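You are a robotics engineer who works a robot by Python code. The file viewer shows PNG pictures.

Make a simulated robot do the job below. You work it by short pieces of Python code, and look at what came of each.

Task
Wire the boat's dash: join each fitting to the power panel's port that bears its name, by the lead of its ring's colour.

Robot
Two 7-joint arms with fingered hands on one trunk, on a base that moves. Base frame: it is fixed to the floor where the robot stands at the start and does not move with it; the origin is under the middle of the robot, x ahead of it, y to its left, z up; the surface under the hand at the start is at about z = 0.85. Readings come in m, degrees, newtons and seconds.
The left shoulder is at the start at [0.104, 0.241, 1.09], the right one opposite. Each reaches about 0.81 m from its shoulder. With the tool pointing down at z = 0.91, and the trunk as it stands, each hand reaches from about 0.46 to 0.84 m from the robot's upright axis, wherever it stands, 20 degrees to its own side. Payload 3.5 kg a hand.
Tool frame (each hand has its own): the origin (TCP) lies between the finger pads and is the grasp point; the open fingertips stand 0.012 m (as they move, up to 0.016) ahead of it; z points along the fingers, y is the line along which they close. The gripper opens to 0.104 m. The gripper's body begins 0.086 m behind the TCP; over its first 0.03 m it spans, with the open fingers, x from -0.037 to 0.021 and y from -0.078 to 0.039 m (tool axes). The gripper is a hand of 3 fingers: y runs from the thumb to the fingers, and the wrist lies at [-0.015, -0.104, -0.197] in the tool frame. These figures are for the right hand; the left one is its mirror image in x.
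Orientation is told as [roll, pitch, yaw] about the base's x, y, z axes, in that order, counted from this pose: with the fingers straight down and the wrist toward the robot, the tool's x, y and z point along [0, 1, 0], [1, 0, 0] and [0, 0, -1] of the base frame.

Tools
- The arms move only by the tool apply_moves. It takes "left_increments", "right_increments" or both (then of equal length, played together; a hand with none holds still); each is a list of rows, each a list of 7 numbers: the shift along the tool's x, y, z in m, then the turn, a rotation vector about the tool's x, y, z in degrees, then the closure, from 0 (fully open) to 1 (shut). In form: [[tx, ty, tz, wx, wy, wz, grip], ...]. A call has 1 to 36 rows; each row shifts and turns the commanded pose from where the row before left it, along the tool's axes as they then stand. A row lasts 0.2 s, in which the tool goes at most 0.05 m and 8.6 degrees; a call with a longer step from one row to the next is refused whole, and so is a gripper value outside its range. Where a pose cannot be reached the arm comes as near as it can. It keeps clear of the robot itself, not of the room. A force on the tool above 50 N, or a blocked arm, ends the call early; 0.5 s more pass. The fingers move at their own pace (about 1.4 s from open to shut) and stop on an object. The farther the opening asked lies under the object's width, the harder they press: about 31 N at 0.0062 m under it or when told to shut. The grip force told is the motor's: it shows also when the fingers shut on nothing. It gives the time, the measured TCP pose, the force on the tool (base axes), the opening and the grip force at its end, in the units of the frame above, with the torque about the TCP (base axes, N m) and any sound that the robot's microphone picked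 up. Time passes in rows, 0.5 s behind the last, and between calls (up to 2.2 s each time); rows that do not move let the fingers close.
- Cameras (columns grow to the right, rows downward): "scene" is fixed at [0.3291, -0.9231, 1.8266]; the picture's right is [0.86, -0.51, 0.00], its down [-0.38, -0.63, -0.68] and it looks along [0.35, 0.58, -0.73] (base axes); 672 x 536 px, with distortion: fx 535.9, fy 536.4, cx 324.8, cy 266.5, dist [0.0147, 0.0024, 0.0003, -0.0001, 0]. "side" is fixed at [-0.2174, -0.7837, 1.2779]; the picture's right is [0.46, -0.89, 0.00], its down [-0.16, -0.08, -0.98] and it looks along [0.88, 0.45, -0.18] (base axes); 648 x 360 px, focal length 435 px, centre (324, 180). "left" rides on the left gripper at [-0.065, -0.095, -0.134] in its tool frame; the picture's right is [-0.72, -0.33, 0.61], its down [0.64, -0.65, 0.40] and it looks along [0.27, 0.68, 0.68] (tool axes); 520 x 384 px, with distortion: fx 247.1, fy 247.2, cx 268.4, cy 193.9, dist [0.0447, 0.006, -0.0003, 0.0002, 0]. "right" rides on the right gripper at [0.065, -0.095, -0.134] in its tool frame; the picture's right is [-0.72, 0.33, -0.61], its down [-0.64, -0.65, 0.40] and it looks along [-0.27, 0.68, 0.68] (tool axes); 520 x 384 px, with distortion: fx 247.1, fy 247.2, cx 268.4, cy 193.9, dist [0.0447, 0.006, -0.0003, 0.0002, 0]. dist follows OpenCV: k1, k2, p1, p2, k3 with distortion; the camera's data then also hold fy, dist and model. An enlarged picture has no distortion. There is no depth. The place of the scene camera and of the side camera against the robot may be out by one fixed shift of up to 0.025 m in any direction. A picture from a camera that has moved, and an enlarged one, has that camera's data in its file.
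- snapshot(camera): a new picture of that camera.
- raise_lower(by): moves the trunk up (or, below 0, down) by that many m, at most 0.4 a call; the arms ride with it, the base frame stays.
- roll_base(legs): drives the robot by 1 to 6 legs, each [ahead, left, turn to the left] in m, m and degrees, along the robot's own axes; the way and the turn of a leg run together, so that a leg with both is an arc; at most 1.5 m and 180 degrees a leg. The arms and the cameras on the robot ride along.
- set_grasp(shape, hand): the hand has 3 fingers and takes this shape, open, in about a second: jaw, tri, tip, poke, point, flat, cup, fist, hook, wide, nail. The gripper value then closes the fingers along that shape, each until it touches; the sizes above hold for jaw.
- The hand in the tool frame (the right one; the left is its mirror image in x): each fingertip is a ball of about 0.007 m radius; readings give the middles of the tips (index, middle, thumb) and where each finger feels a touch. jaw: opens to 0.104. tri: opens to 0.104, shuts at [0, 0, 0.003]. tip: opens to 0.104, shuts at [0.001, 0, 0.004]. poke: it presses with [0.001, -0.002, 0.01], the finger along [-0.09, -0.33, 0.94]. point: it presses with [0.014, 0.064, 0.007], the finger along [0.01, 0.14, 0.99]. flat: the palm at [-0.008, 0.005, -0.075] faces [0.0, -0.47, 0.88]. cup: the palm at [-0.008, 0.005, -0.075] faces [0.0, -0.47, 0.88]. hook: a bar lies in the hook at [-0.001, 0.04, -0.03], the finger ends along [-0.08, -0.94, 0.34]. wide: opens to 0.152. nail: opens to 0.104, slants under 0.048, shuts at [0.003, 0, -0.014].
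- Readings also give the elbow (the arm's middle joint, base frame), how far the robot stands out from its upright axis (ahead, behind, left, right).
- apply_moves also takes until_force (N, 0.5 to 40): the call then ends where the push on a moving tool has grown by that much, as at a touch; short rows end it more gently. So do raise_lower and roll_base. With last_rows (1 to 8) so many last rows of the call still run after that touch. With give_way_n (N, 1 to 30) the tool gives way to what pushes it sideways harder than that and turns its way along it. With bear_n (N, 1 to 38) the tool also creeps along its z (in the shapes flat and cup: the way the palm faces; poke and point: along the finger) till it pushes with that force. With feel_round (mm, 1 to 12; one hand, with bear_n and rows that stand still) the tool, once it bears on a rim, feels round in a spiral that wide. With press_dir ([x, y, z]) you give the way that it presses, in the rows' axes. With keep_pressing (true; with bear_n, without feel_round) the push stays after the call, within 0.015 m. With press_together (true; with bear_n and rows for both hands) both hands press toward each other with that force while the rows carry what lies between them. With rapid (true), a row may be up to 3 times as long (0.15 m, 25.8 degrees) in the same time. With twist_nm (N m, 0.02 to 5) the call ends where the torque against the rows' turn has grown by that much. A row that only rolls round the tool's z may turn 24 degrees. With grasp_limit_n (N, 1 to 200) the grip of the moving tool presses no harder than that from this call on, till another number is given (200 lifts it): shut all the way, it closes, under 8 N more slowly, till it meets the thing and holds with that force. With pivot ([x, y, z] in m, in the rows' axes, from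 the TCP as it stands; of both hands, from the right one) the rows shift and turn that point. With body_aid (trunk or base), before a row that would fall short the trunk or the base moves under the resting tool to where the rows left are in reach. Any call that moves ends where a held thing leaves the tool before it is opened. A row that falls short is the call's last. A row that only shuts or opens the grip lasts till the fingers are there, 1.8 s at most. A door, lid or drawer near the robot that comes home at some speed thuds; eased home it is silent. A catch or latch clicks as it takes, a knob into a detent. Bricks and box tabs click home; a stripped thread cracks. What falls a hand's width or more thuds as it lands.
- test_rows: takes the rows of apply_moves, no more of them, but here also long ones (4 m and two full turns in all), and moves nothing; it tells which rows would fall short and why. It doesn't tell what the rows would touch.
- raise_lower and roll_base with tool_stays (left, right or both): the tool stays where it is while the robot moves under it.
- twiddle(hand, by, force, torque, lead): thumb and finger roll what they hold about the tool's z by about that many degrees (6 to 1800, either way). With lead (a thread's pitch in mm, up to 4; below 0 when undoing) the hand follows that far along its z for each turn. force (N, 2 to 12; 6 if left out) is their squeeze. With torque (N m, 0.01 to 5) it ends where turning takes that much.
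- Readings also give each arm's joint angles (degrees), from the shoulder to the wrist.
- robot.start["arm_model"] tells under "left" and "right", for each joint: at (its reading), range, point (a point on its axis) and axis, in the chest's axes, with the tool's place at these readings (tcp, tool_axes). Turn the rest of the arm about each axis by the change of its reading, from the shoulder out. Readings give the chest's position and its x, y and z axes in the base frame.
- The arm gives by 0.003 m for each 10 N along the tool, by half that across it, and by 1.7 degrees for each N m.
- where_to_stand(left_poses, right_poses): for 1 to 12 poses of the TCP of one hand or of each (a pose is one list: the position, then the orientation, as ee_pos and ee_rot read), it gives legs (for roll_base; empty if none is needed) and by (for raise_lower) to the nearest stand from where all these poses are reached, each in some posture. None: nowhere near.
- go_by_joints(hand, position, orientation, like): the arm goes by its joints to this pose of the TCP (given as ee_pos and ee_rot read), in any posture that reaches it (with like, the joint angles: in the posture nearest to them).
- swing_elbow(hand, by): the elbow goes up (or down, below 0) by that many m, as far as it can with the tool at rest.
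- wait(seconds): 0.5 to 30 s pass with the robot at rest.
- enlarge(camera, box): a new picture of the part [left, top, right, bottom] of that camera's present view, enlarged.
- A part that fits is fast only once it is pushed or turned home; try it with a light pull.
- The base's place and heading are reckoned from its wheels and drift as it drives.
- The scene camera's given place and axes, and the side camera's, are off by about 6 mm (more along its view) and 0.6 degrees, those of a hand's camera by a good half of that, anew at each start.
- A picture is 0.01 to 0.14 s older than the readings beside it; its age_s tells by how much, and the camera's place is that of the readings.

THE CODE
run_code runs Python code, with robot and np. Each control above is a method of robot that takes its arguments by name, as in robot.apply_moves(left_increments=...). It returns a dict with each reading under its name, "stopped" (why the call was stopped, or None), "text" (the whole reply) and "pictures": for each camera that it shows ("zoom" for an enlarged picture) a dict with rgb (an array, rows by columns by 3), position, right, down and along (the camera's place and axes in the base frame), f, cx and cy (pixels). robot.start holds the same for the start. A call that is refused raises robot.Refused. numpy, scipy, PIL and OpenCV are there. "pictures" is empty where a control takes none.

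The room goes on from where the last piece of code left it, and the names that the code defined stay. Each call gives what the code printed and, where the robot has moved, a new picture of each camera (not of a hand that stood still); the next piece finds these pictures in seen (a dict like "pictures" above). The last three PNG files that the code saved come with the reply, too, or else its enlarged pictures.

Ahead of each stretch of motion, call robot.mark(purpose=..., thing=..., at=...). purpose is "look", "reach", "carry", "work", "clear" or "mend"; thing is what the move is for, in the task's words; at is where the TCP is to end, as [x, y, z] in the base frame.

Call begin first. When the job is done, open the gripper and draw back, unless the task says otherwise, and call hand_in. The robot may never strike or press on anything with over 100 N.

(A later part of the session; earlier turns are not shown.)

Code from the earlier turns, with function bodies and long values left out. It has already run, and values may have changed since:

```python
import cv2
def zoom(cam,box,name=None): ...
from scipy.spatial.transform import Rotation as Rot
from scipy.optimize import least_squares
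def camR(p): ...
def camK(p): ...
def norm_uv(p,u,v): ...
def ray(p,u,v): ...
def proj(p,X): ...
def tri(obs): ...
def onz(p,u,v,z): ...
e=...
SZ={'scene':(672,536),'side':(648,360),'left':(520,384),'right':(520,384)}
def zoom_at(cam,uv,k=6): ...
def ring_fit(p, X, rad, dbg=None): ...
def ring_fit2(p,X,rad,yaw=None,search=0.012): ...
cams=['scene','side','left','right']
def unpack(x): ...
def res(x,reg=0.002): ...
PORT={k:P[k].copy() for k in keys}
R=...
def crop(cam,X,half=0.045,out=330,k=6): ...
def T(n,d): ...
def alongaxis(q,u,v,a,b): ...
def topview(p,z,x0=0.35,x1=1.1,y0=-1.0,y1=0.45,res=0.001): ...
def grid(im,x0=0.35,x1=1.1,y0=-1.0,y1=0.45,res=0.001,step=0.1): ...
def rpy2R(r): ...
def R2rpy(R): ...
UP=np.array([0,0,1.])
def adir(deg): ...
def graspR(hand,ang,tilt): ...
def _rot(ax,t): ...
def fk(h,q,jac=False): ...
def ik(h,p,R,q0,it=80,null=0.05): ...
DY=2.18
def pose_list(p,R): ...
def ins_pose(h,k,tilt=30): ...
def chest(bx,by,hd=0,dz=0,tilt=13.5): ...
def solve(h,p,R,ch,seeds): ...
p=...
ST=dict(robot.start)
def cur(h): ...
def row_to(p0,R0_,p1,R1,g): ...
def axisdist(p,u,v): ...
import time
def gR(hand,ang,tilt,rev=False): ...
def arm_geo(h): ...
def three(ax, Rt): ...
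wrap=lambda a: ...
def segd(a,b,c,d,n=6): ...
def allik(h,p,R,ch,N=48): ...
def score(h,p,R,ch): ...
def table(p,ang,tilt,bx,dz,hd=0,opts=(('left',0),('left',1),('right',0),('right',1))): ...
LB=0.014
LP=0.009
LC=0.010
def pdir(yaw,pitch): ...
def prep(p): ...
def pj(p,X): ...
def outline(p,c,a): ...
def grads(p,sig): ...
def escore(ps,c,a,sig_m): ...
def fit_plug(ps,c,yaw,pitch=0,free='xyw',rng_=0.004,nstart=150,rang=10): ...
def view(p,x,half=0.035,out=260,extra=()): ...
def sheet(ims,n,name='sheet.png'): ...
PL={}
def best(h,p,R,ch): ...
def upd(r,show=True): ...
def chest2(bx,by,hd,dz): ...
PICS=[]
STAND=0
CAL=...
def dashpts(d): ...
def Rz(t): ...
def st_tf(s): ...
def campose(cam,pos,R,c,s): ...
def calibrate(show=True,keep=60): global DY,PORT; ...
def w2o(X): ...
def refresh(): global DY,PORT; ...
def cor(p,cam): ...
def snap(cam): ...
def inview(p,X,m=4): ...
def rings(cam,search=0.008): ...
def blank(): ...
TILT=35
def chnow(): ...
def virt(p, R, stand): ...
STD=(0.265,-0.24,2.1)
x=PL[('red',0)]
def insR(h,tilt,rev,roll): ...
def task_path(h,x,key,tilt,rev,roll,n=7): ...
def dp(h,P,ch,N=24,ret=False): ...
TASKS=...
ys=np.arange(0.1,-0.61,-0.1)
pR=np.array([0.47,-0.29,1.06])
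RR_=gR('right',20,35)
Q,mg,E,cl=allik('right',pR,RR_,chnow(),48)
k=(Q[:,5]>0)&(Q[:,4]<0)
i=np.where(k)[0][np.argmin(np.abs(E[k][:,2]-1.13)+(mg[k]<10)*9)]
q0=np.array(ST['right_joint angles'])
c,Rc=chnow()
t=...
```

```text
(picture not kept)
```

```python
from scipy.ndimage import gaussian_filter1d
def sR(h,s): return Rot.from_euler('ZXY',[s[3],s[5],-s[4]],degrees=True).as_matrix()@gR(h,0,0)
def state(h,p,R,g,near=0):
    e=Rot.from_matrix(R@gR(h,0,0).T).as_euler('ZXY',degrees=True)
    return np.r_[p,near+wrap(e[0]-near),-e[2],e[1],g]
GRIP={'left':0.,'right':0.};NEAR={'left':-10,'right':10}
def now(h): return state(h,*cur(h),GRIP[h],NEAR[h])
def plan(h,wps,v=0.04,w=7.6,blend=0.9,n=None,s0=None,ramp=1.5):
    W=[now(h) if s0 is None else np.array(s0,float)]+[np.array(x,float) for x in wps];D=[W[0]];T=[0.]
    for a,b in zip(W[:-1],W[1:]):
        L=max(np.linalg.norm(b[:3]-a[:3])/v,np.linalg.norm(b[3:6]-a[3:6])/w,abs(b[6]-a[6])/0.14,0.02)
        D.append(b);T.append(T[-1]+L)
    t=np.linspace(0,T[-1],400);X=np.array([np.interp(t,T,np.array(D)[:,i]) for i in range(7)]).T
    if len(W)>2 and blend>0:
        sg=min(blend/(t[1]-t[0]),90);Xp=np.vstack([2*X[0]-X[:0:-1],X,2*X[-1]-X[-2::-1]]);X=gaussian_filter1d(Xp,sg,axis=0)[399:799]
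    Rs=Rot.from_matrix(np.array([sR(h,x) for x in X]));da=np.degrees((Rs[:-1].inv()*Rs[1:]).magnitude())
    m=np.r_[0,np.cumsum(np.maximum.reduce([np.linalg.norm(np.diff(X[:,:3],axis=0),axis=1)/v,da/w,np.abs(np.diff(X[:,6]))/0.14])+1e-9)]
    prof=lambda N:np.minimum(1,np.minimum(np.arange(N)+.7,N-np.arange(N)-.3)/ramp)
    if n is None:
        n=1
        while prof(n).sum()<m[-1]: n+=1
    u=np.cumsum(prof(n));u=u/u[-1]*m[-1]
    return np.array([np.interp(u,m,X[:,i]) for i in range(7)]).T
def rows_of(h,P,start=None):
    p,R=cur(h) if start is None else start;rows=[]
    for s in P:
        R1=sR(h,s);rows.append(row_to(p,R,s[:3],R1,float(np.clip(s[6],0,1))));p,R=s[:3],R1
    return rows
def vstate(s,stand):
    bx,by,hd=stand;x,y,h=ST['robot x, y, heading'];s=np.array(s,float);s[:3]=Rz(np.radians(h-hd))@(s[:3]-[bx,by,0])+[x,y,0];s[3]+=h-hd;return s
def test(h,P,maxn=36):
    P=np.array(P)
    if len(P)>maxn: P=P[np.unique(np.round(np.linspace(0,len(P)-1,maxn)).astype(int))]
    return robot.test_rows(**{h+'_increments':rows_of(h,P)})['text']
print(now('left'),now('right'))
STA=(0.27,-0.47,2.1)
for i,k in((0,'F'),(1,'P')):
    x=PL[('red',i)];pe=PORT[(k,'red')]-adir(DY)*0.018
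    w=[np.r_[x[:3]+[0,0,.16],x[3]+10,30,0,.73],np.r_[x[:3]+[0,0,.06],x[3],35,0,.73],np.r_[x[:3],x[3],35,0,.73],np.r_[x[:3]+[0,0,.05],x[3],35,0,.73],np.r_[pe-adir(DY)*.03,DY,35,0,.73],np.r_[pe,DY,35,0,.73]]
    P=plan('left',[vstate(s,STA) for s in w],blend=0);print(len(P),test('left',P))
```

```text
[ 0.5594  0.0946  1.4149 90.     -0.     -0.2     0.    ] [ 0.4706 -0.289   1.0604 20.2    35.      0.      0.    ]
40 every row is in reach
left fingertips at the last pose, as now bent (base frame): [[0.607, -0.098, 0.886], [0.587, -0.036, 0.932], [0.607, 0.02, 0.887]]
40 every row is in reach
left fingertips at the last pose, as now bent (base frame): [[0.657, -0.13, 1.019], [0.637, -0.068, 1.065], [0.657, -0.012, 1.02]]
at 9 s; pictures: scene, side
```

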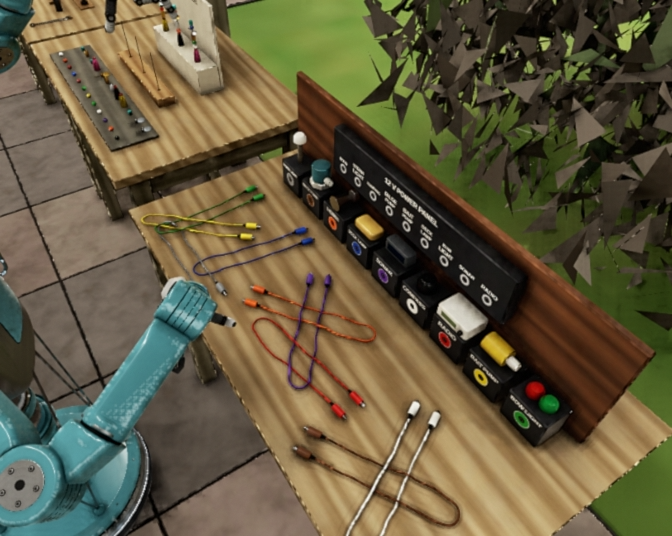

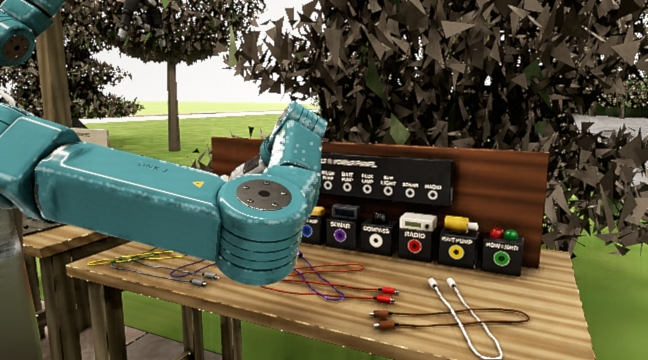

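```python
def roll_to(bx,by,hd,**kw):
    global STAND
    x,y,h=ST['robot x, y, heading'];d=Rz(-np.radians((h+hd)/2))@np.array([bx-x,by-y,0])
    r=upd(robot.roll_base(legs=[[float(d[0]),float(d[1]),float(hd-h)]],**kw),False)
    CAL['stands'].append(CAL['stands'][-1].copy());STAND+=1;refresh()
    print('base',r['robot x, y, heading'],r['stopped'],r['time']);return r
robot.mark(purpose='reach',thing='red lead',at=[0.671,-0.495,0.856])
r=roll_to(*STA);print(r['text'])
print(rings('left',0.02),rings('right',0.02));calibrate()
blank()
```

```text
base [0.2679, -0.4666, 2.5] None 12.5
time: 12.5
left_ee_pos: [0.8235, -0.3507, 1.4159]
left_ee_rot: [-0.1, -0.1, 2.3]
left_wrist_force: [0.1, -0.9, 0.5]
left_torque: [0.04, 0.0, 0.0]
left_opening: 0.104
left_grip_force: 0.0
left_shape: tip
left_fingertips: [[-0.0006, 0.0574, 0.0021], [0.0089, -0.0037, -0.047], [-0.0002, -0.0594, 0.0014]]
left_joint angles: [130.6, -5.1, -34.9, 30.0, 37.4, -110.9, 22.8]
left_elbow: [0.5563, -0.2582, 1.3965]
right_ee_pos: [0.7492, -0.7374, 1.0596]
right_ee_rot: [-35.1, 0.0, 112.4]
right_wrist_force: [-0.3, 0.5, -0.5]
right_torque: [0.0, 0.0, -0.01]
right_opening: 0.104
right_grip_force: 0.0
right_shape: tip
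right_fingertips: [[0.0009, 0.0583, 0.002], [-0.0093, -0.0029, -0.0469], [-0.0006, -0.0605, 0.0027]]
right_joint angles: [49.7, 69.1, -28.0, 106.6, -66.2, 74.2, 86.1]
right_elbow: [0.4533, -0.9775, 1.1412]
trunk travel left (down, up): [-0.308, 0.446]
robot x, y, heading: [0.2679, -0.4666, 2.5]
stands out: [0.627, 0.24, 0.299, 0.589]
chest position: [0.3112, -0.4652, 1.214]
chest axes: [[0.9919, 0.0395, -0.1209], [-0.0399, 0.9992, -0.0002], [0.1208, 0.005, 0.9927]]
7 5
cal: rms 0.41 n 235 dash [ 0.8886 -0.2739  0.8887  0.0381  0.1079  0.0619  0.0501  0.      0.1328] sd [0.9894 1.1108 2.009 ]
   left [-2.1119 -0.4459  1.6339] [ 0.2686  0.0833 -0.1309]
   right [ 2.1931 -0.5573  1.8673] [ 0.1557 -0.0069 -0.0833]
   stand [ 4.1143 -0.8075  0.0219]
   pic right 18 mean mm [ 0.28 -0.18] sd [0.08 0.17] dist 0.89
   pic right 2 mean mm [0.87 0.52] sd [0.13 0.02] dist 0.57
   pic left 7 mean mm [-0.04 -0.02] sd [0.1  0.06] dist 0.53
   pic right 5 mean mm [-0.2  -0.08] sd [0.03 0.05] dist 0.5
at 13 s; pictures: scene, right, left, side, x.png
```

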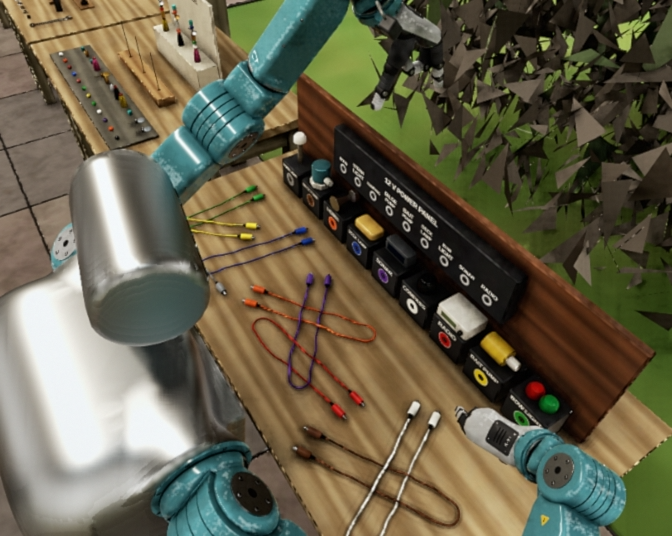

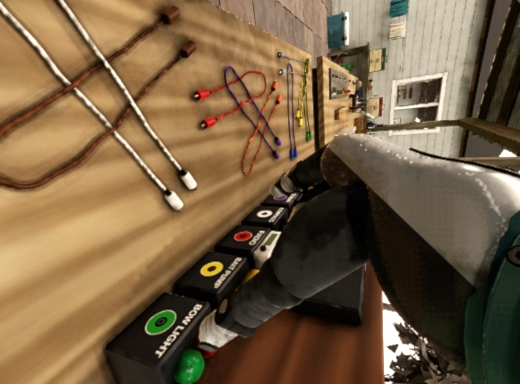

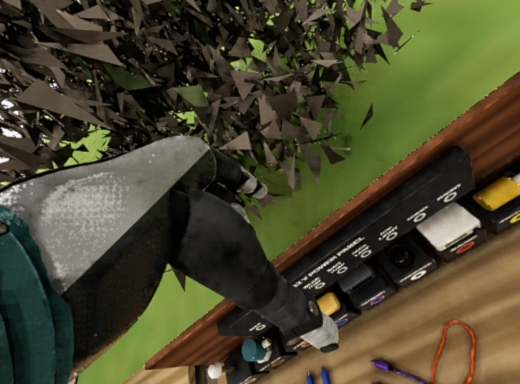

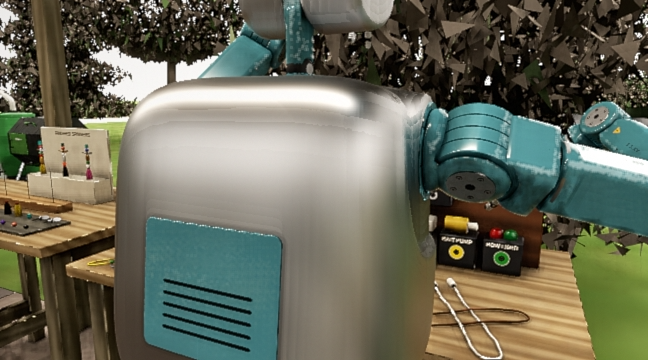

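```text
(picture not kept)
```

```python
def pics_of(c,cs,half=0.05):
    out=[]
    for cam in cs:
        b=snap(cam);uv=inview(b,c,8)
        if uv is None: continue
        z=(np.array(c)-b['position'])@camR(b)[2];k=float(np.clip(SZ[cam][1]/(2*half*b['f']/z),1.5,6))
        out.append(cor(zoom_at(cam,uv,k),cam))
    return out
def zplug(): return CAL['dash'][2]-0.0345
def measure(x,cs,free='xyw',rng_=0.005,rang=8,name='m.png',each=True,nstart=200,half=0.05):
    x=np.array(x,float);ps=pics_of(x[:3],cs,half);ims=[]
    if each and len(ps)>1:
        for p in ps:
            y,s=fit_plug([p],x[:3],x[3],x[4],free='xyw',rng_=rng_,rang=rang,nstart=nstart);print('  ',p['cam'],y,round(s,2));ims.append(view(p,y))
    y,s=fit_plug(ps,x[:3],x[3],x[4],free=free,rng_=rng_,rang=rang,nstart=nstart);print('  all',[p['cam'] for p in ps],y,round(s,2))
    ims+=[view(p,y) for p in ps];sheet(ims,len(ims),name);return y
def brief(r,h):
    print('t=%.1f'%r['time'],h,np.round(now(h),4),'F',r[h+'_wrist_force'],'open',r[h+'_opening'],'grip',r[h+'_grip_force'],'elbow',r[h+'_elbow'],'q',r[h+'_joint angles'],'STOP' if r['stopped'] else '',r['stopped'] or '')
    extra=[l for l in r['text'].split('\n') if not any(l.startswith(k) for k in('time','left_','right_','trunk travel','robot x','stands out','chest '))]
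    if extra: print('   >>',extra)
def run(Ps,check=True,**kw):
    kw2={h+'_increments':rows_of(h,P) for h,P in Ps.items()}
    if check:
        t=robot.test_rows(**kw2)['text']
        if 'every row is in reach' not in t: raise RuntimeError(t)
    r=upd(robot.apply_moves(**kw2,**kw),False)
    for h,P in Ps.items(): GRIP[h]=float(P[-1][6]);NEAR[h]=float(P[-1][3]);brief(r,h)
    return r
def mark(purpose,thing,at): robot.mark(purpose=purpose,thing=thing,at=[round(float(v),4) for v in at[:3]])
def guess(n,i):
    x=PL[(n,i)].copy();x[:3]=w2o(x[:3]+CAL['dash'][:3]-np.array([0.8861,-0.2736,0.89]));x[2]=zplug();return x
GO=0.73
x=measure(guess('red',0),['scene','right'],free='xyzw');print(zplug())
X=x
NEAR['left']=90
s=np.r_[x[:3]+[0,0,.05],x[3],35,0,GO]
P=plan('left',[s+[0,0.02,.10,15,-4,0,0],s]);print(len(P))
mark('reach','red lead',s);r=run({'left':P});print(r['left_fingertips'])
```

```text
scene [  0.6689  -0.4944   0.8542 -80.5174   0.    ] 0.45
   right [  0.6693  -0.4959   0.8542 -80.3888   0.    ] 0.48
  all ['scene', 'right'] [  0.6694  -0.4938   0.8527 -80.4526   0.    ] 0.47
0.8541708504320643
25
t=17.9 left [  0.667   -0.4921   0.9018 -80.8     34.9      0.       0.73  ] F [-0.2, 0.0, -0.9] open 0.0267 grip 0.0 elbow [0.5643, -0.1745, 1.037] q [58.5, 12.4, -58.8, 80.5, 97.3, -91.5, -126.0]  
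   >> ["left joints allow a turn about the tool's z of: [180.0, -170.0]"]
[[0.0001, 0.0208, 0.0043], [0.0089, -0.0037, -0.047], [-0.0004, -0.0222, 0.0033]]
at 18 s; pictures: scene, left, side, m.png
```

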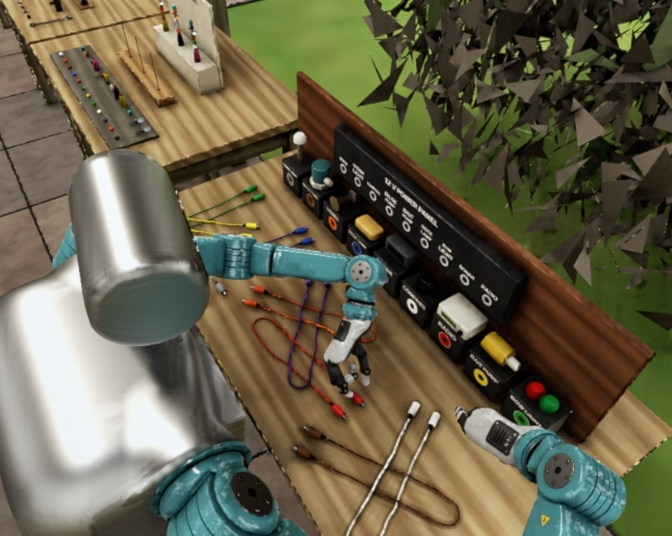

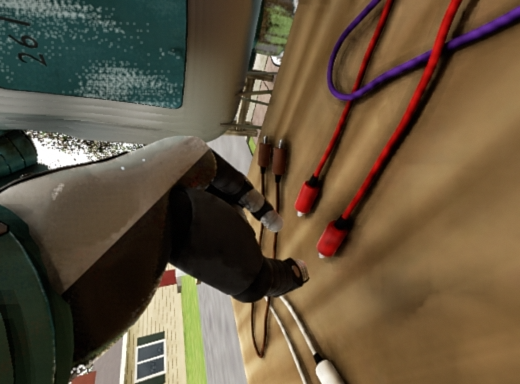

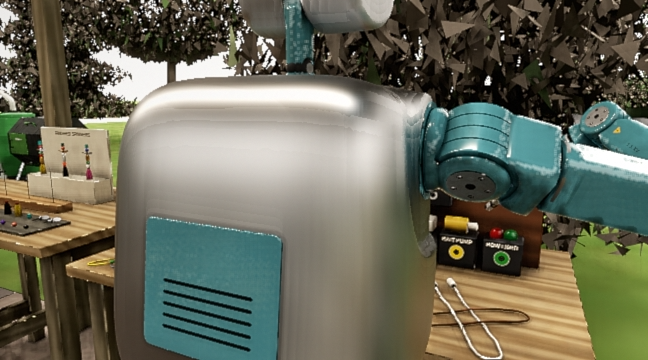

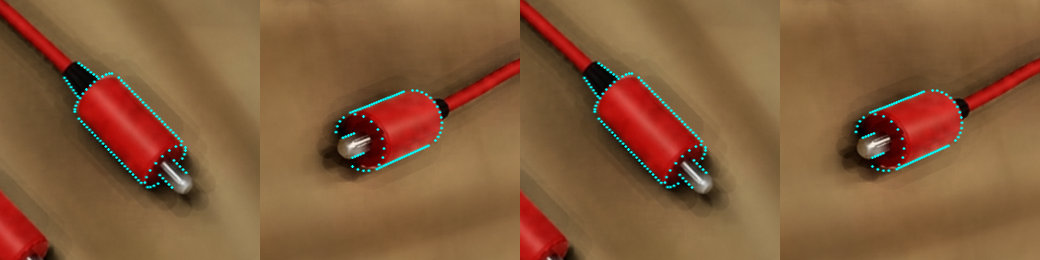

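```python
x=measure(X,['scene','right','left'],free='xyzw',half=0.035)
p,R=cur('left');ims=[]
tips=[p+R@np.array(t) for t in ST['left_fingertips']]
for q in pics_of(p,['scene','right','left'],0.05):
    im=q['rgb'].copy()
    for t in tips:
        uv=pj(q,t);rr=0.007*q['f']/((t-q['position'])@q['_R'][2]);cv2.circle(im,(int(uv[0]),int(uv[1])),int(rr),(0,255,255),1)
    ims.append(cv2.resize(im,(520,400)))
sheet(ims,3,'tips.png')
```

```text
scene [  0.6692  -0.4937   0.8527 -79.1028   0.    ] 0.37
   right [  0.6693  -0.4936   0.8527 -80.4125   0.    ] 0.51
   left [  0.6687  -0.496    0.8527 -80.2131   0.    ] 0.48
  all ['scene', 'right', 'left'] [  0.6692  -0.4947   0.8536 -80.5211   0.    ] 0.44
at 18 s; pictures: m.png, tips.png
```

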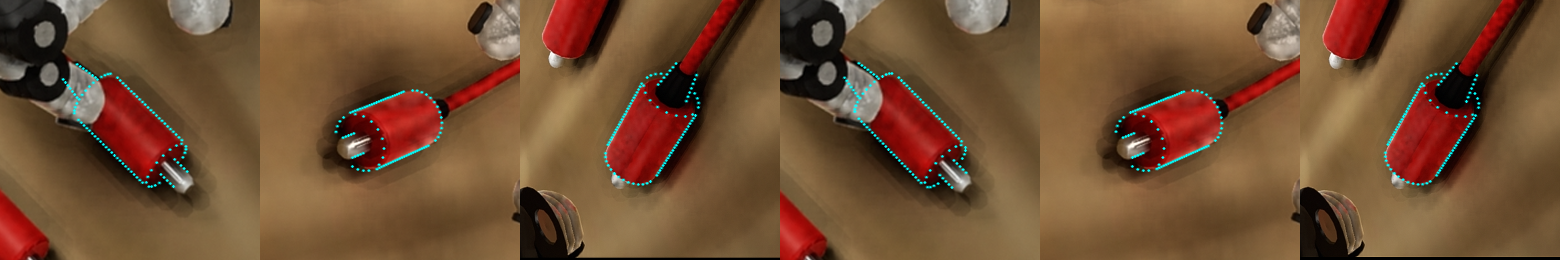

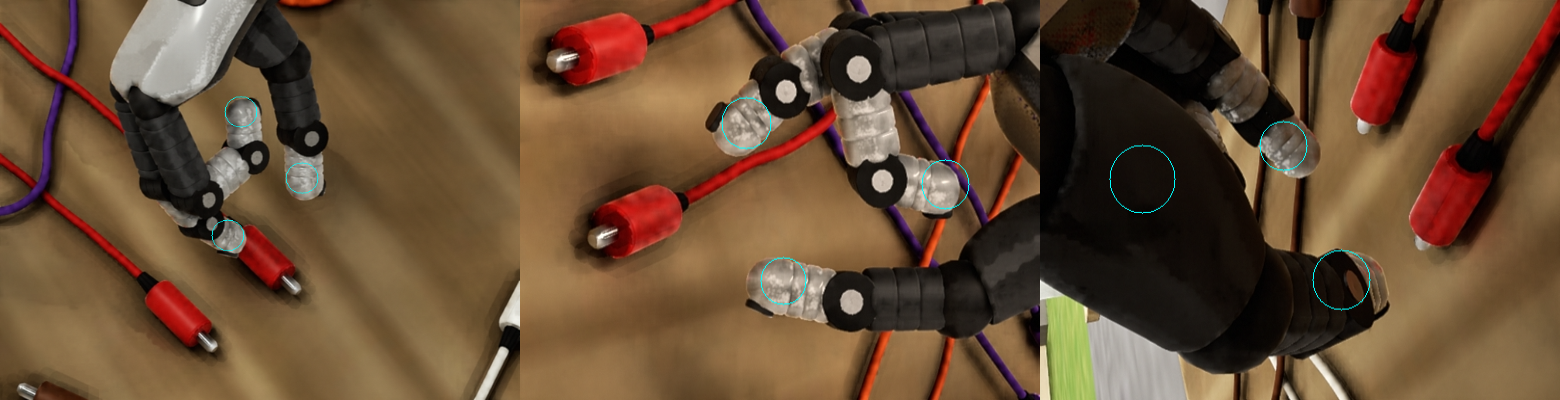

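```python
PIN={'left':np.array([-0.0001,-0.0007,0.0038]),'right':np.array([0.0001,-0.0007,0.0038])}
def grasp_state(h,x,dz=0.001,tilt=35,back=0.002,g=None):
    s=np.r_[0,0,0,x[3],tilt,0,GO if g is None else g];s[:3]=x[:3]-adir(x[3])*back+UP*dz-sR(h,s)@PIN[h];return s
X=np.array([0.6691,-0.4948,0.8538,-80.4,0])
s=grasp_state('left',X,dz=-0.002)
P=plan('left',[s+[0,0,.02,0,0,0,0],s],v=0.005)
mark('reach','red lead',s);r=run({'left':P},until_force=3)
p,R=cur('left');print('pinch centre',p+R@PIN['left'],r['text'][-400:])
sheet([cv2.resize(q['rgb'],(520,400)) for q in pics_of(X[:3],['scene','right','left'],0.035)],3,'tips.png')
```

```text
t=20.6 left [  0.6705  -0.4913   0.8622 -80.      34.8      0.2      0.73  ] F [-0.3, -0.3, 0.6] open 0.0282 grip 0.1 elbow [0.5542, -0.1764, 1.0243] q [55.7, 11.8, -59.9, 76.0, 94.8, -89.3, -131.2] STOP stopped in row 11 (left hand): the force on the tool changed by as much as was asked; the commanded pose now lies on the row's line, as far along as the tool got
   >> ["left joints allow a turn about the tool's z of: [180.0, -160.0]", "stopped in row 11 (left hand): the force on the tool changed by as much as was asked; the commanded pose now lies on the row's line, as far along as the tool got"]
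pinch centre [ 0.6716 -0.4932  0.859 ] own, up): [-0.309, 0.445]
robot x, y, heading: [0.268, -0.4667, 2.5]
stands out: [0.552, 0.24, 0.353, 0.59]
chest position: [0.311, -0.4666, 1.2147]
chest axes: [[0.9919, 0.0395, -0.1204], [-0.0398, 0.9992, 0.0], [0.1203, 0.0048, 0.9927]]
stopped in row 11 (left hand): the force on the tool changed by as much as was asked; the commanded pose now lies on the row's line, as far along as the tool got
at 21 s; pictures: scene, left, side, tips.png
```

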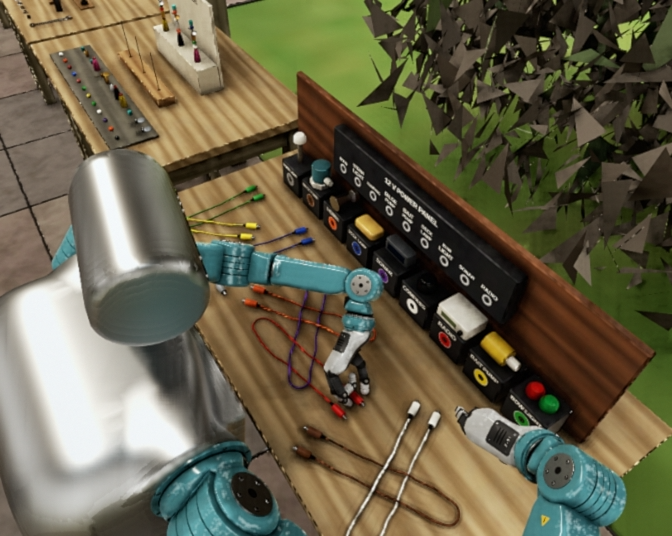

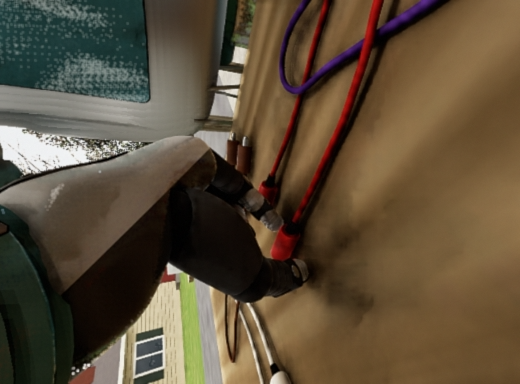

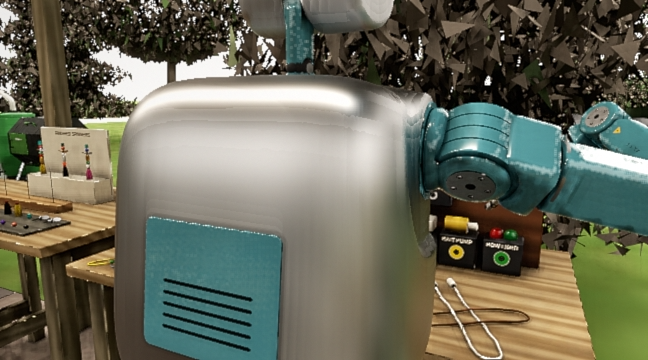

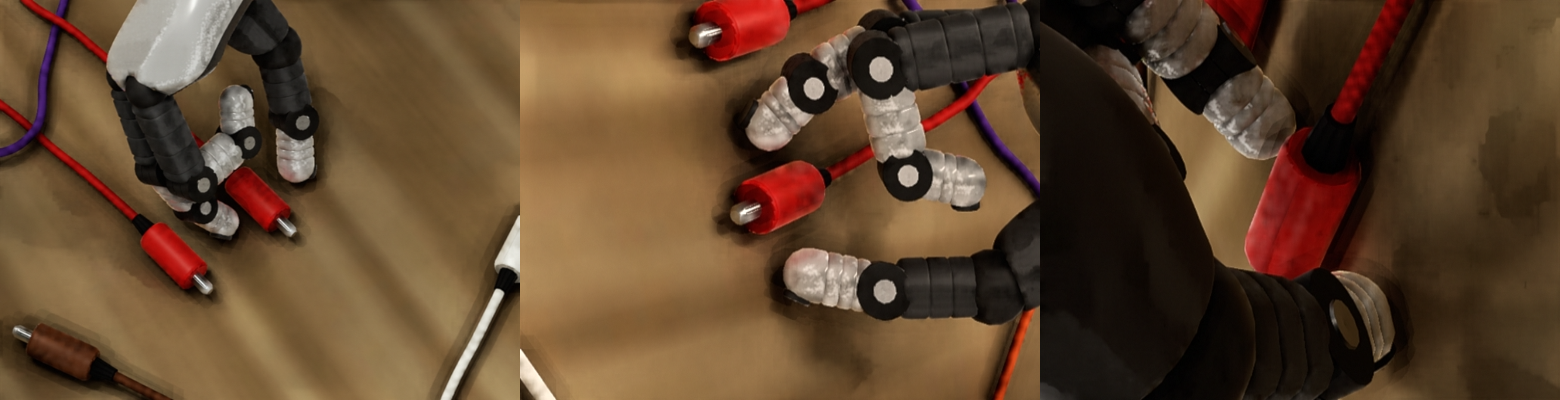

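```python
def tips_world(h):
    p,R=cur(h);return [p+R@np.array(t) for t in ST[h+'_fingertips']]
def cropq(p,X,half,out=330):
    c=pj(p,X);z=(np.array(X)-p['position'])@p['_R'][2];s=out/(2*half*p['f']/z)
    M=np.array([[s,0,out/2-s*c[0]+(s-1)/2],[0,s,out/2-s*c[1]+(s-1)/2]]);q={k:v for k,v in p.items() if not k.startswith('_')}
    q['rgb']=cv2.warpAffine(p['rgb'],M,(out,out),flags=cv2.INTER_CUBIC);q['f']=p['f']*s;q['cx']=(p['cx']-c[0])*s+out/2;q['cy']=(p['cy']-c[1])*s+out/2
    return q
def ball(q,X,r=0.007):
    v=X-q['position'];D=np.linalg.norm(v);v/=D;e1=np.cross(v,UP);e1/=np.linalg.norm(e1);e2=np.cross(v,e1);th=np.linspace(0,6.283,40)
    return pj(q,X+r*(np.outer(np.cos(th),e1)+np.outer(np.sin(th),e2)))
ims=[];TQ={}
for cam in('scene','right','left'):
    for j,t in enumerate(tips_world('left')):
        q=cropq(pics_of(t,[cam],0.02)[0],t,0.018);TQ[cam,j]=q;im=np.clip(q['rgb']*1.2,0,255).astype(np.uint8)
        for u in ball(q,t): cv2.circle(im,(int(u[0]),int(u[1])),1,(0,255,255),-1)
        u=pj(q,t-UP*0.004);cv2.arrowedLine(im,(165,165),(int(u[0]),int(u[1])),(255,0,255),1)
        ims.append(im)
sheet(ims,3,'tips.png');print(tips_world('left'),ST['left_fingertips'])
print([k for k in ST if 'touch' in k],r['text'][:600])
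```

```text
[array([ 0.6505, -0.4974,  0.8587]), array([ 0.6706, -0.4715,  0.9059]), array([ 0.6924, -0.4904,  0.8598])] [[0.0001, 0.0208, 0.0043], [0.0089, -0.0037, -0.047], [0.001, -0.0217, 0.0037]]
['left_touch'] time: 20.6
left_ee_pos: [0.6705, -0.4913, 0.8622]
left_ee_rot: [34.8, 0.2, -170.0]
left_wrist_force: [-0.3, -0.3, 0.6]
left_torque: [0.01, -0.02, 0.01]
left_opening: 0.0282
left_grip_force: 0.1
left_shape: tip
left_fingertips: [[0.0001, 0.0208, 0.0043], [0.0089, -0.0037, -0.047], [0.001, -0.0217, 0.0037]]
left_touch: [[-0.0026, 0.0234, 0.012], -, [-0.0033, -0.0254, 0.0125]]
left_joint angles: [55.7, 11.8, -59.9, 76.0, 94.8, -89.3, -131.2]
left_elbow: [0.5542, -0.1764, 1.0243]
right_ee_pos: [0.7492, -0.7377, 1.0596]
right_ee_rot: [-35.1, 0.0, 112.4]
right_wrist_force: [0.2, -0.5, -0.5]
right_to
at 21 s; pictures: tips.png
```

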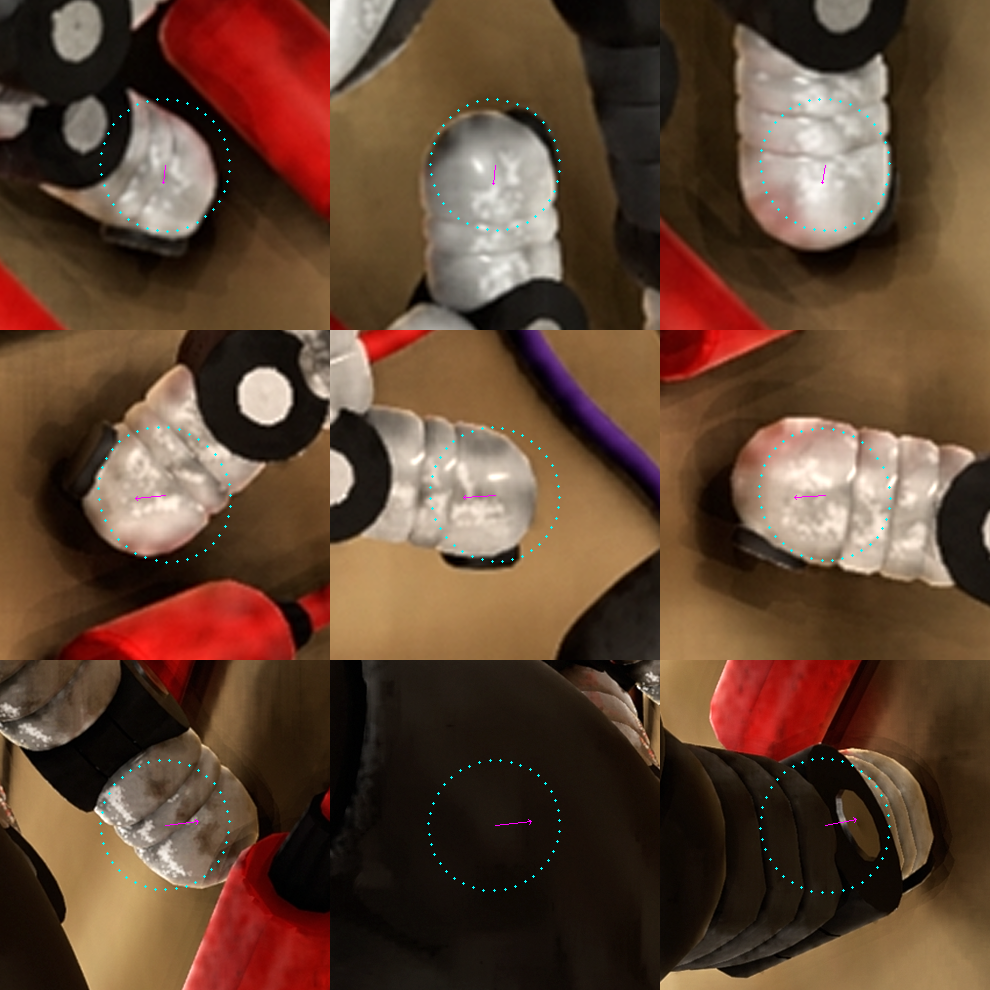

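```python
KP=[]
tw=tips_world('left')
for (cam,j),uv in {('scene',0):(152,178),('scene',1):(160,178),('scene',2):(156,177),('right',0):(150,160),('right',1):(143,160),('right',2):(142,159),('left',0):(192,162)}.items():
    q=TQ[cam,j];KP.append(dict(cam=cam,stand=STAND,pos=q['raw'][0],R=q['raw'][1],X=tw[j],xy=norm_uv(q,*uv),sg=0.0006))
ZF=0.892
def calibrate(show=True,keep=60,last=3):
    ns=len(CAL['stands']);pics=PICS[:2]+[p for p in PICS[2:] if p['obs']][-keep:]
    x0=np.r_[CAL['dash'],CAL['scene'],CAL['side'],CAL['left'],CAL['right'],np.concatenate(CAL['stands'][1:]+[np.zeros(0)])]
    def un(x): return x[:9],{c:x[9+6*i:15+6*i] for i,c in enumerate(cams)},[np.zeros(3)]+[x[33+3*i:36+3*i] for i in range(ns-1)]
    def pres(p,D,Cc,SS):
        pos,R=campose(p['cam'],p['pos'],p['R'],Cc[p['cam']],SS[p['stand']])
        Xc=(D[[o[0] for o in p['obs']]]-pos)@R.T;return (Xc[:,:2]/Xc[:,2:]-np.array([o[1] for o in p['obs']])),Xc
    d,Cc,SS=un(x0);D=dashpts(d)
    for p in pics:
        e,Xc=pres(p,D,Cc,SS);n=len(e);J=np.zeros((2*n,6))
        for i,(X,Y,Zc) in enumerate(Xc):
            A=np.array([[1/Zc,0,-X/Zc**2],[0,1/Zc,-Y/Zc**2]]);J[2*i:2*i+2]=np.c_[A*0.0004,A@np.array([[0,Zc,-Y],[-Zc,0,X],[Y,-X,0]])*np.radians(0.07)]
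        Cv=np.diag(np.repeat((0.05/p['f'])**2+(0.00005/Xc[:,2])**2,2))+(J@J.T if p['cam'] in('left','right') else 0)
        p['W']=np.linalg.inv(np.linalg.cholesky(Cv))
    def kres(k,Cc,SS):
        pos,R=campose(k['cam'],k['pos'],k['R'],Cc[k['cam']],SS[k['stand']]);Rs,ts=st_tf(SS[k['stand']]);Xc=R@(Rs@k['X']+ts-pos)
        return (Xc[:2]-k['xy']*Xc[2])/k['sg']
    def res(x):
        d,Cc,SS=un(x);D=dashpts(d);r=[p['W']@pres(p,D,Cc,SS)[0].ravel() for p in pics]+[kres(k,Cc,SS) for k in KP]
        a,b=Cc['scene'],Cc['side']
        r+=[(a[:3]-b[:3])/0.007,(a[:3]+b[:3])/2/0.014,a[3:]/0.008,b[3:]/0.008,[(d[2]-ZF)/0.0005]]
        for c in('left','right'): r+=[Cc[c][:3]/0.0028,Cc[c][3:]/0.0045]
        for i in range(1,ns): r.append((SS[i]-SS[i-1])/np.array([.02,.02,.03]))
        return np.concatenate(r)
    s=least_squares(res,x0,x_scale=1e-3,loss='soft_l1',f_scale=2.5);d,Cc,SS=un(s.x)
    CAL.update(dash=d,stands=SS,**Cc);refresh()
    if show:
        print('cal: rms %.2f n %d'%(np.sqrt(np.mean(s.fun**2)),len(s.fun)),'dash',d)
        print('  ',*[(c,(Cc[c][:3]*1e3).round(1),np.degrees(Cc[c][3:]).round(2)) for c in('left','right')],'stand',(SS[-1]*[1e3,1e3,57.3]).round(2))
        D=dashpts(d)
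        for p in pics[-last:]:
            e,Xc=pres(p,D,Cc,SS);m=e*Xc[:,2:]*1e3;print('   pic',p['cam'],len(e),'mean mm',m.mean(0).round(2),'sd',m.std(0).round(2),'dist',Xc[:,2].mean().round(2))
    return Cc,SS,kres
Cc,SS,kres=calibrate(last=8);print([(k['cam'],(kres(k,Cc,SS)*k['sg']*1e3).round(1)) for k in KP])
RB=0.0075
x=measure(np.r_[X[:2],zplug(),X[3],0],['scene','right','left'],free='xyzw',half=0.035);print(zplug())
```

```text
cal: rms 0.48 n 250 dash [ 0.8888 -0.2746  0.8917  0.0384  0.1079  0.062   0.05    0.      0.1328]
   ('left', array([-3.5, -1.4, -0.9]), array([ 0.24,  0.15, -0.1 ])) ('right', array([4.5, 0.2, 0.1]), array([ 0.14, -0.03, -0.06])) stand [ 3.84 -1.21  0.02]
   pic side 18 mean mm [-0.  0.] sd [0.02 0.02] dist 1.26
   pic left 9 mean mm [1.24 0.75] sd [0.15 0.18] dist 0.59
   pic right 14 mean mm [-0.91 -1.87] sd [0.16 0.29] dist 0.72
   pic left 13 mean mm [ 0.15 -1.31] sd [0.13 0.29] dist 0.65
   pic right 18 mean mm [ 0.11 -1.9 ] sd [0.11 0.13] dist 0.89
   pic right 2 mean mm [0.75 0.31] sd [0.15 0.  ] dist 0.57
   pic left 7 mean mm [-0.08 -0.51] sd [0.12 0.05] dist 0.53
   pic right 5 mean mm [-0.07  0.  ] sd [0.09 0.06] dist 0.5
[('scene', array([ 0.6, -0.2])), ('scene', array([-0.3, -0.1])), ('scene', array([0.1, 0. ])), ('right', array([-0.4,  0.5])), ('right', array([0.1, 0.4])), ('right', array([0.4, 0.4])), ('left', array([-1.4,  1.1]))]
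   scene [  0.6694  -0.495    0.8572 -80.2882   0.    ] 0.41
   right [  0.6695  -0.4962   0.8572 -80.3739   0.    ] 0.53
   left [  0.6708  -0.4901   0.8572 -81.8642   0.    ] 0.37
  all ['scene', 'right', 'left'] [  0.6696  -0.4941   0.8556 -80.2827   0.    ] 0.43
0.8571899134647577
at 21 s; pictures: m.png
```

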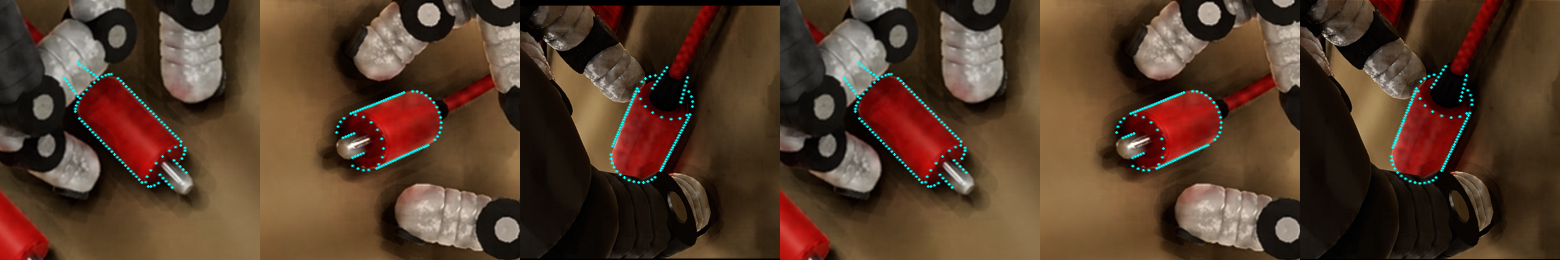

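```python
X=np.array([0.6695,-0.495,0.8574,-80.3,0])
s=grasp_state('left',X,dz=0.0018);print(s,now('left'))
s1=s.copy();s1[6]=0.78;s2=s.copy();s2[6]=1
mark('reach','red lead',s);r=run({'left':[s1,s2]})
print(r['left_fingertips'],r.get('left_touch'))
sheet([cv2.resize(q['rgb'],(520,400)) for q in pics_of(X[:3],['scene','right','left'],0.035)],3,'tips.png')
```

```text
[  0.6681  -0.4911   0.8624 -80.3     35.       0.       0.73  ] [  0.6705  -0.4913   0.8622 -80.      34.8      0.2      0.73  ]
t=21.4 left [  0.6693  -0.4909   0.8626 -80.4     35.2     -0.3      1.    ] F [0.2, 1.5, 0.5] open 0.0209 grip 14.8 elbow [0.5536, -0.1803, 1.0275] q [55.6, 11.7, -59.8, 75.8, 95.2, -89.6, -131.8]  
   >> ["left joints allow a turn about the tool's z of: [180.0, -160.0]"]
[[-0.0017, 0.0117, 0.002], [0.0085, -0.0047, -0.053], [0.0, -0.012, 0.0014]] [[-0.0016, 0.0083, 0.0035], None, [-0.002, -0.0072, 0.0026]]
at 21 s; pictures: scene, left, side, tips.png
```

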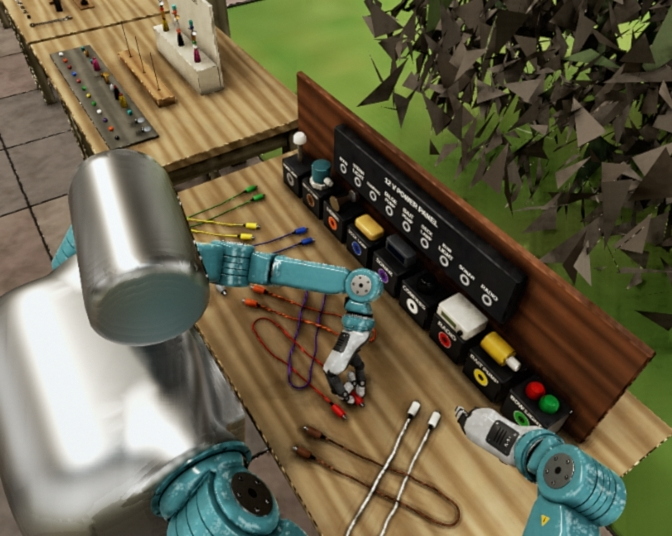

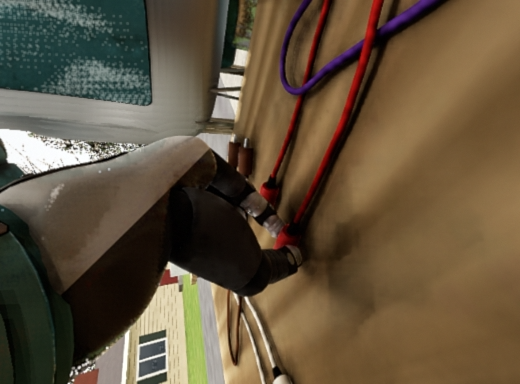

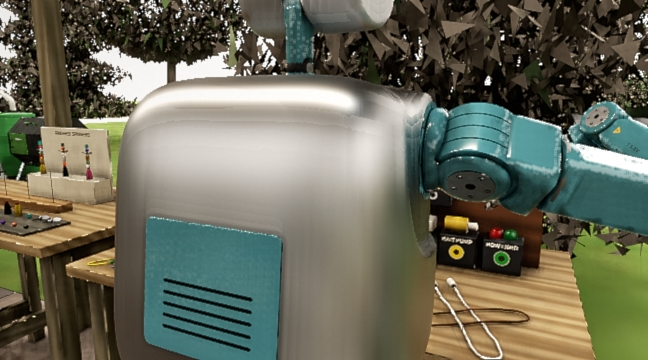

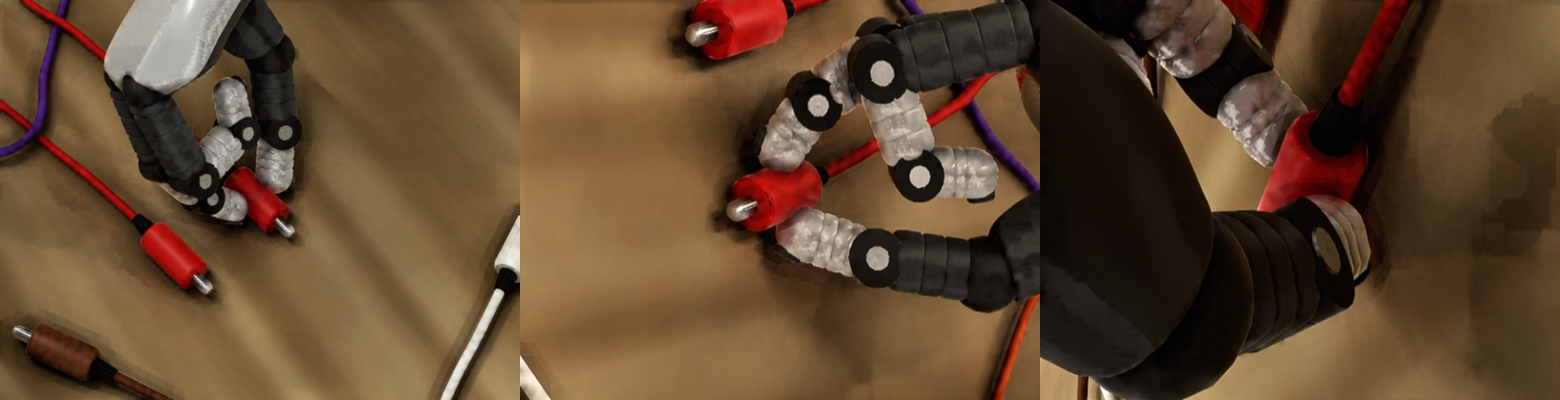

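```python
HOLD={}
def sethold(h,x):
    p,R=cur(h);HOLD[h]=(R.T@(x[:3]-p),R.T@pdir(x[3],x[4]))
def held(h):
    p,R=cur(h);c,a=HOLD[h];a=R@a;return np.r_[p+R@c,np.degrees(np.arctan2(a[1],a[0])),np.degrees(np.arcsin(a[2]))]
def port_state(h,key,gap,roll=0,off=(0,0)):
    # hand state that puts the pin's tip 'gap' before the port's face, the plug square to it
    c,a=HOLD[h];s=np.r_[0,0,0,DY,35,roll,1.];R=sR(h,s);A=adir(DY)
    R=Rot.align_vectors([A],[R@a])[0].as_matrix()@R
    p=PORT[key]-A*(LB+LP+gap)-R@c+off[0]*np.cross(UP,A)+off[1]*UP
    return state(h,p,R,1.,DY)
sethold('left',X);print(HOLD)
e=port_state('left',('F','red'),0.015);s=now('left')
P=plan('left',[s+[0,0,.05,0,0,0,0],e+np.r_[-adir(DY)*.04+UP*.02,0,0,0,0],e],v=0.03,w=6.5);print(len(P))
mark('carry','red lead',e);r=run({'left':P});print(e,r['left_fingertips'],r.get('left_touch'))
print(rings('left'));calibrate()
x=measure(held('left'),['scene','right','left'],free='xyzwp',half=0.035,each=False,rng_=0.003);print(held('left'),PORT[('F','red')])
```

```text
{'left': (array([0.0003, 0.0005, 0.0066]), array([ 0.8171, -0.0017,  0.5764]))}
16
t=25.1 left [ 0.8496 -0.4904  0.8972  2.2    35.3    -0.2     1.    ] F [0.6, 0.0, -0.8] open 0.0115 grip 14.1 elbow [0.5477, -0.1958, 1.0147] q [52.7, 8.2, -52.0, 81.8, 41.8, -55.6, -51.3]  
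   >> ["left joints allow a turn about the tool's z of: [90.0, -50.0]"]
[ 0.8512 -0.4903  0.8969  2.084  35.1995  0.0002  1.    ] [[-0.0039, 0.0114, 0.0025], [0.0092, -0.0024, -0.0596], [-0.0001, -0.0111, 0.0019]] [[-0.0026, 0.0075, 0.004], None, [-0.0014, -0.0057, 0.0046]]
1
cal: rms 0.49 n 252 dash [ 0.8896 -0.2745  0.8914  0.0389  0.108   0.062   0.05    0.      0.133 ]
   ('left', array([-3.8, -1.4, -1.2]), array([ 0.24,  0.19, -0.08])) ('right', array([ 4.6,  0.5, -0.2]), array([ 0.11, -0.03, -0.05])) stand [ 4.36 -1.68  0.  ]
   pic left 7 mean mm [-0.05 -0.35] sd [0.13 0.07] dist 0.53
   pic right 5 mean mm [-0.16  0.11] sd [0.11 0.07] dist 0.5
   pic left 1 mean mm [-0.5  -0.31] sd [0. 0.] dist 0.35
  all ['scene', 'right', 'left'] [ 0.8543 -0.4898  0.8881 -0.7488 -0.2792] 0.2
[ 0.8537 -0.4907  0.892   2.3003  0.1002] [ 0.8936 -0.4887  0.8914]
at 26 s; pictures: scene, left, side, m.png
```

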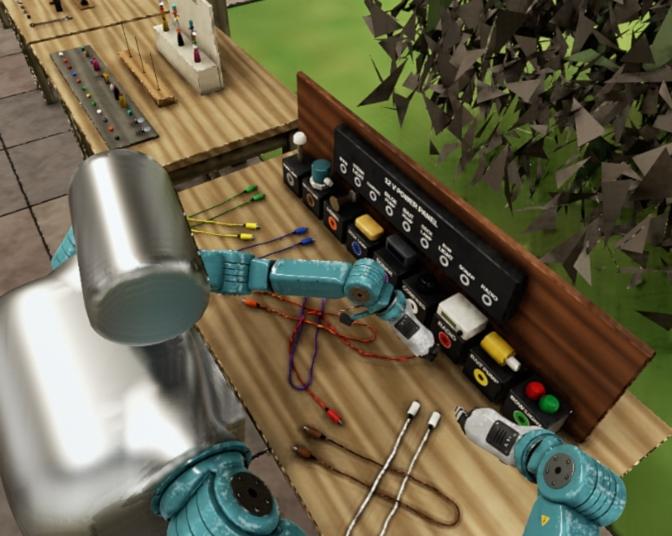

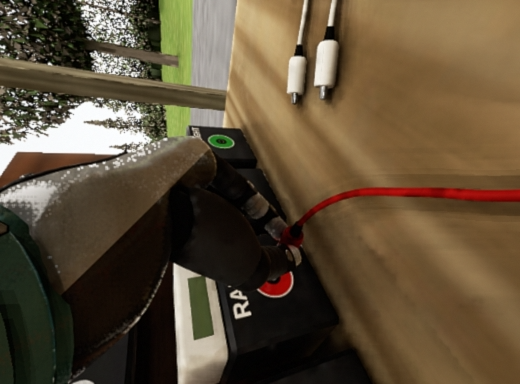

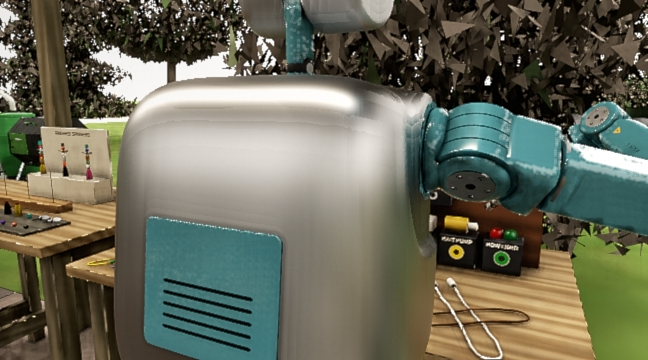

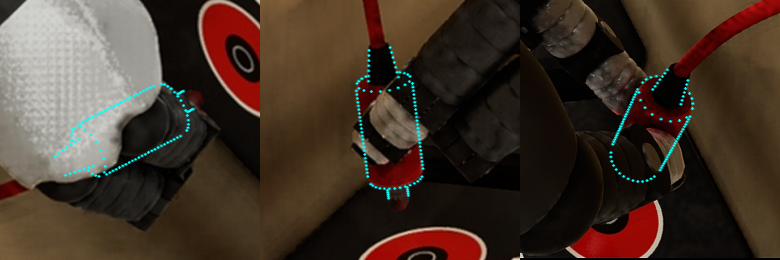

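```python
def bright(im,gm=0.6): return (255*(im/255.)**gm).astype(np.uint8)
def look(x,cs,key=None,half=0.035,out=520,name='m.png',gm=0.6,ctr=None):
    x=np.array(x,float);a=pdir(x[3],x[4]);c=x[:3]+a*0.008 if ctr is None else ctr;ims=[];qs={}
    for p in pics_of(c,cs,half):
        q=cropq(p,c,half,out);qs[p['cam']]=q;im=bright(q['rgb'],gm)
        for u in outline(q,x[:3],a)[0]-.5: cv2.circle(im,(int(u[0]*16),int(u[1]*16)),14,(0,255,255),-1,cv2.LINE_AA,4)
        mk=lambda X,col:cv2.drawMarker(im,tuple(int(round(v-.5)) for v in pj(q,X)),col,cv2.MARKER_CROSS,9,1)
        mk(x[:3]+a*(LB+LP),(0,255,0));mk(x[:3]-a*(LB+LC),(0,255,0))
        if key: mk(PORT[key],(255,0,255))
        ims.append(im)
    sheet(ims,len(ims),name);return qs
qs=look(x,['scene','right','left'],('F','red'))
```

```text
at 28 s; pictures: m.png
```

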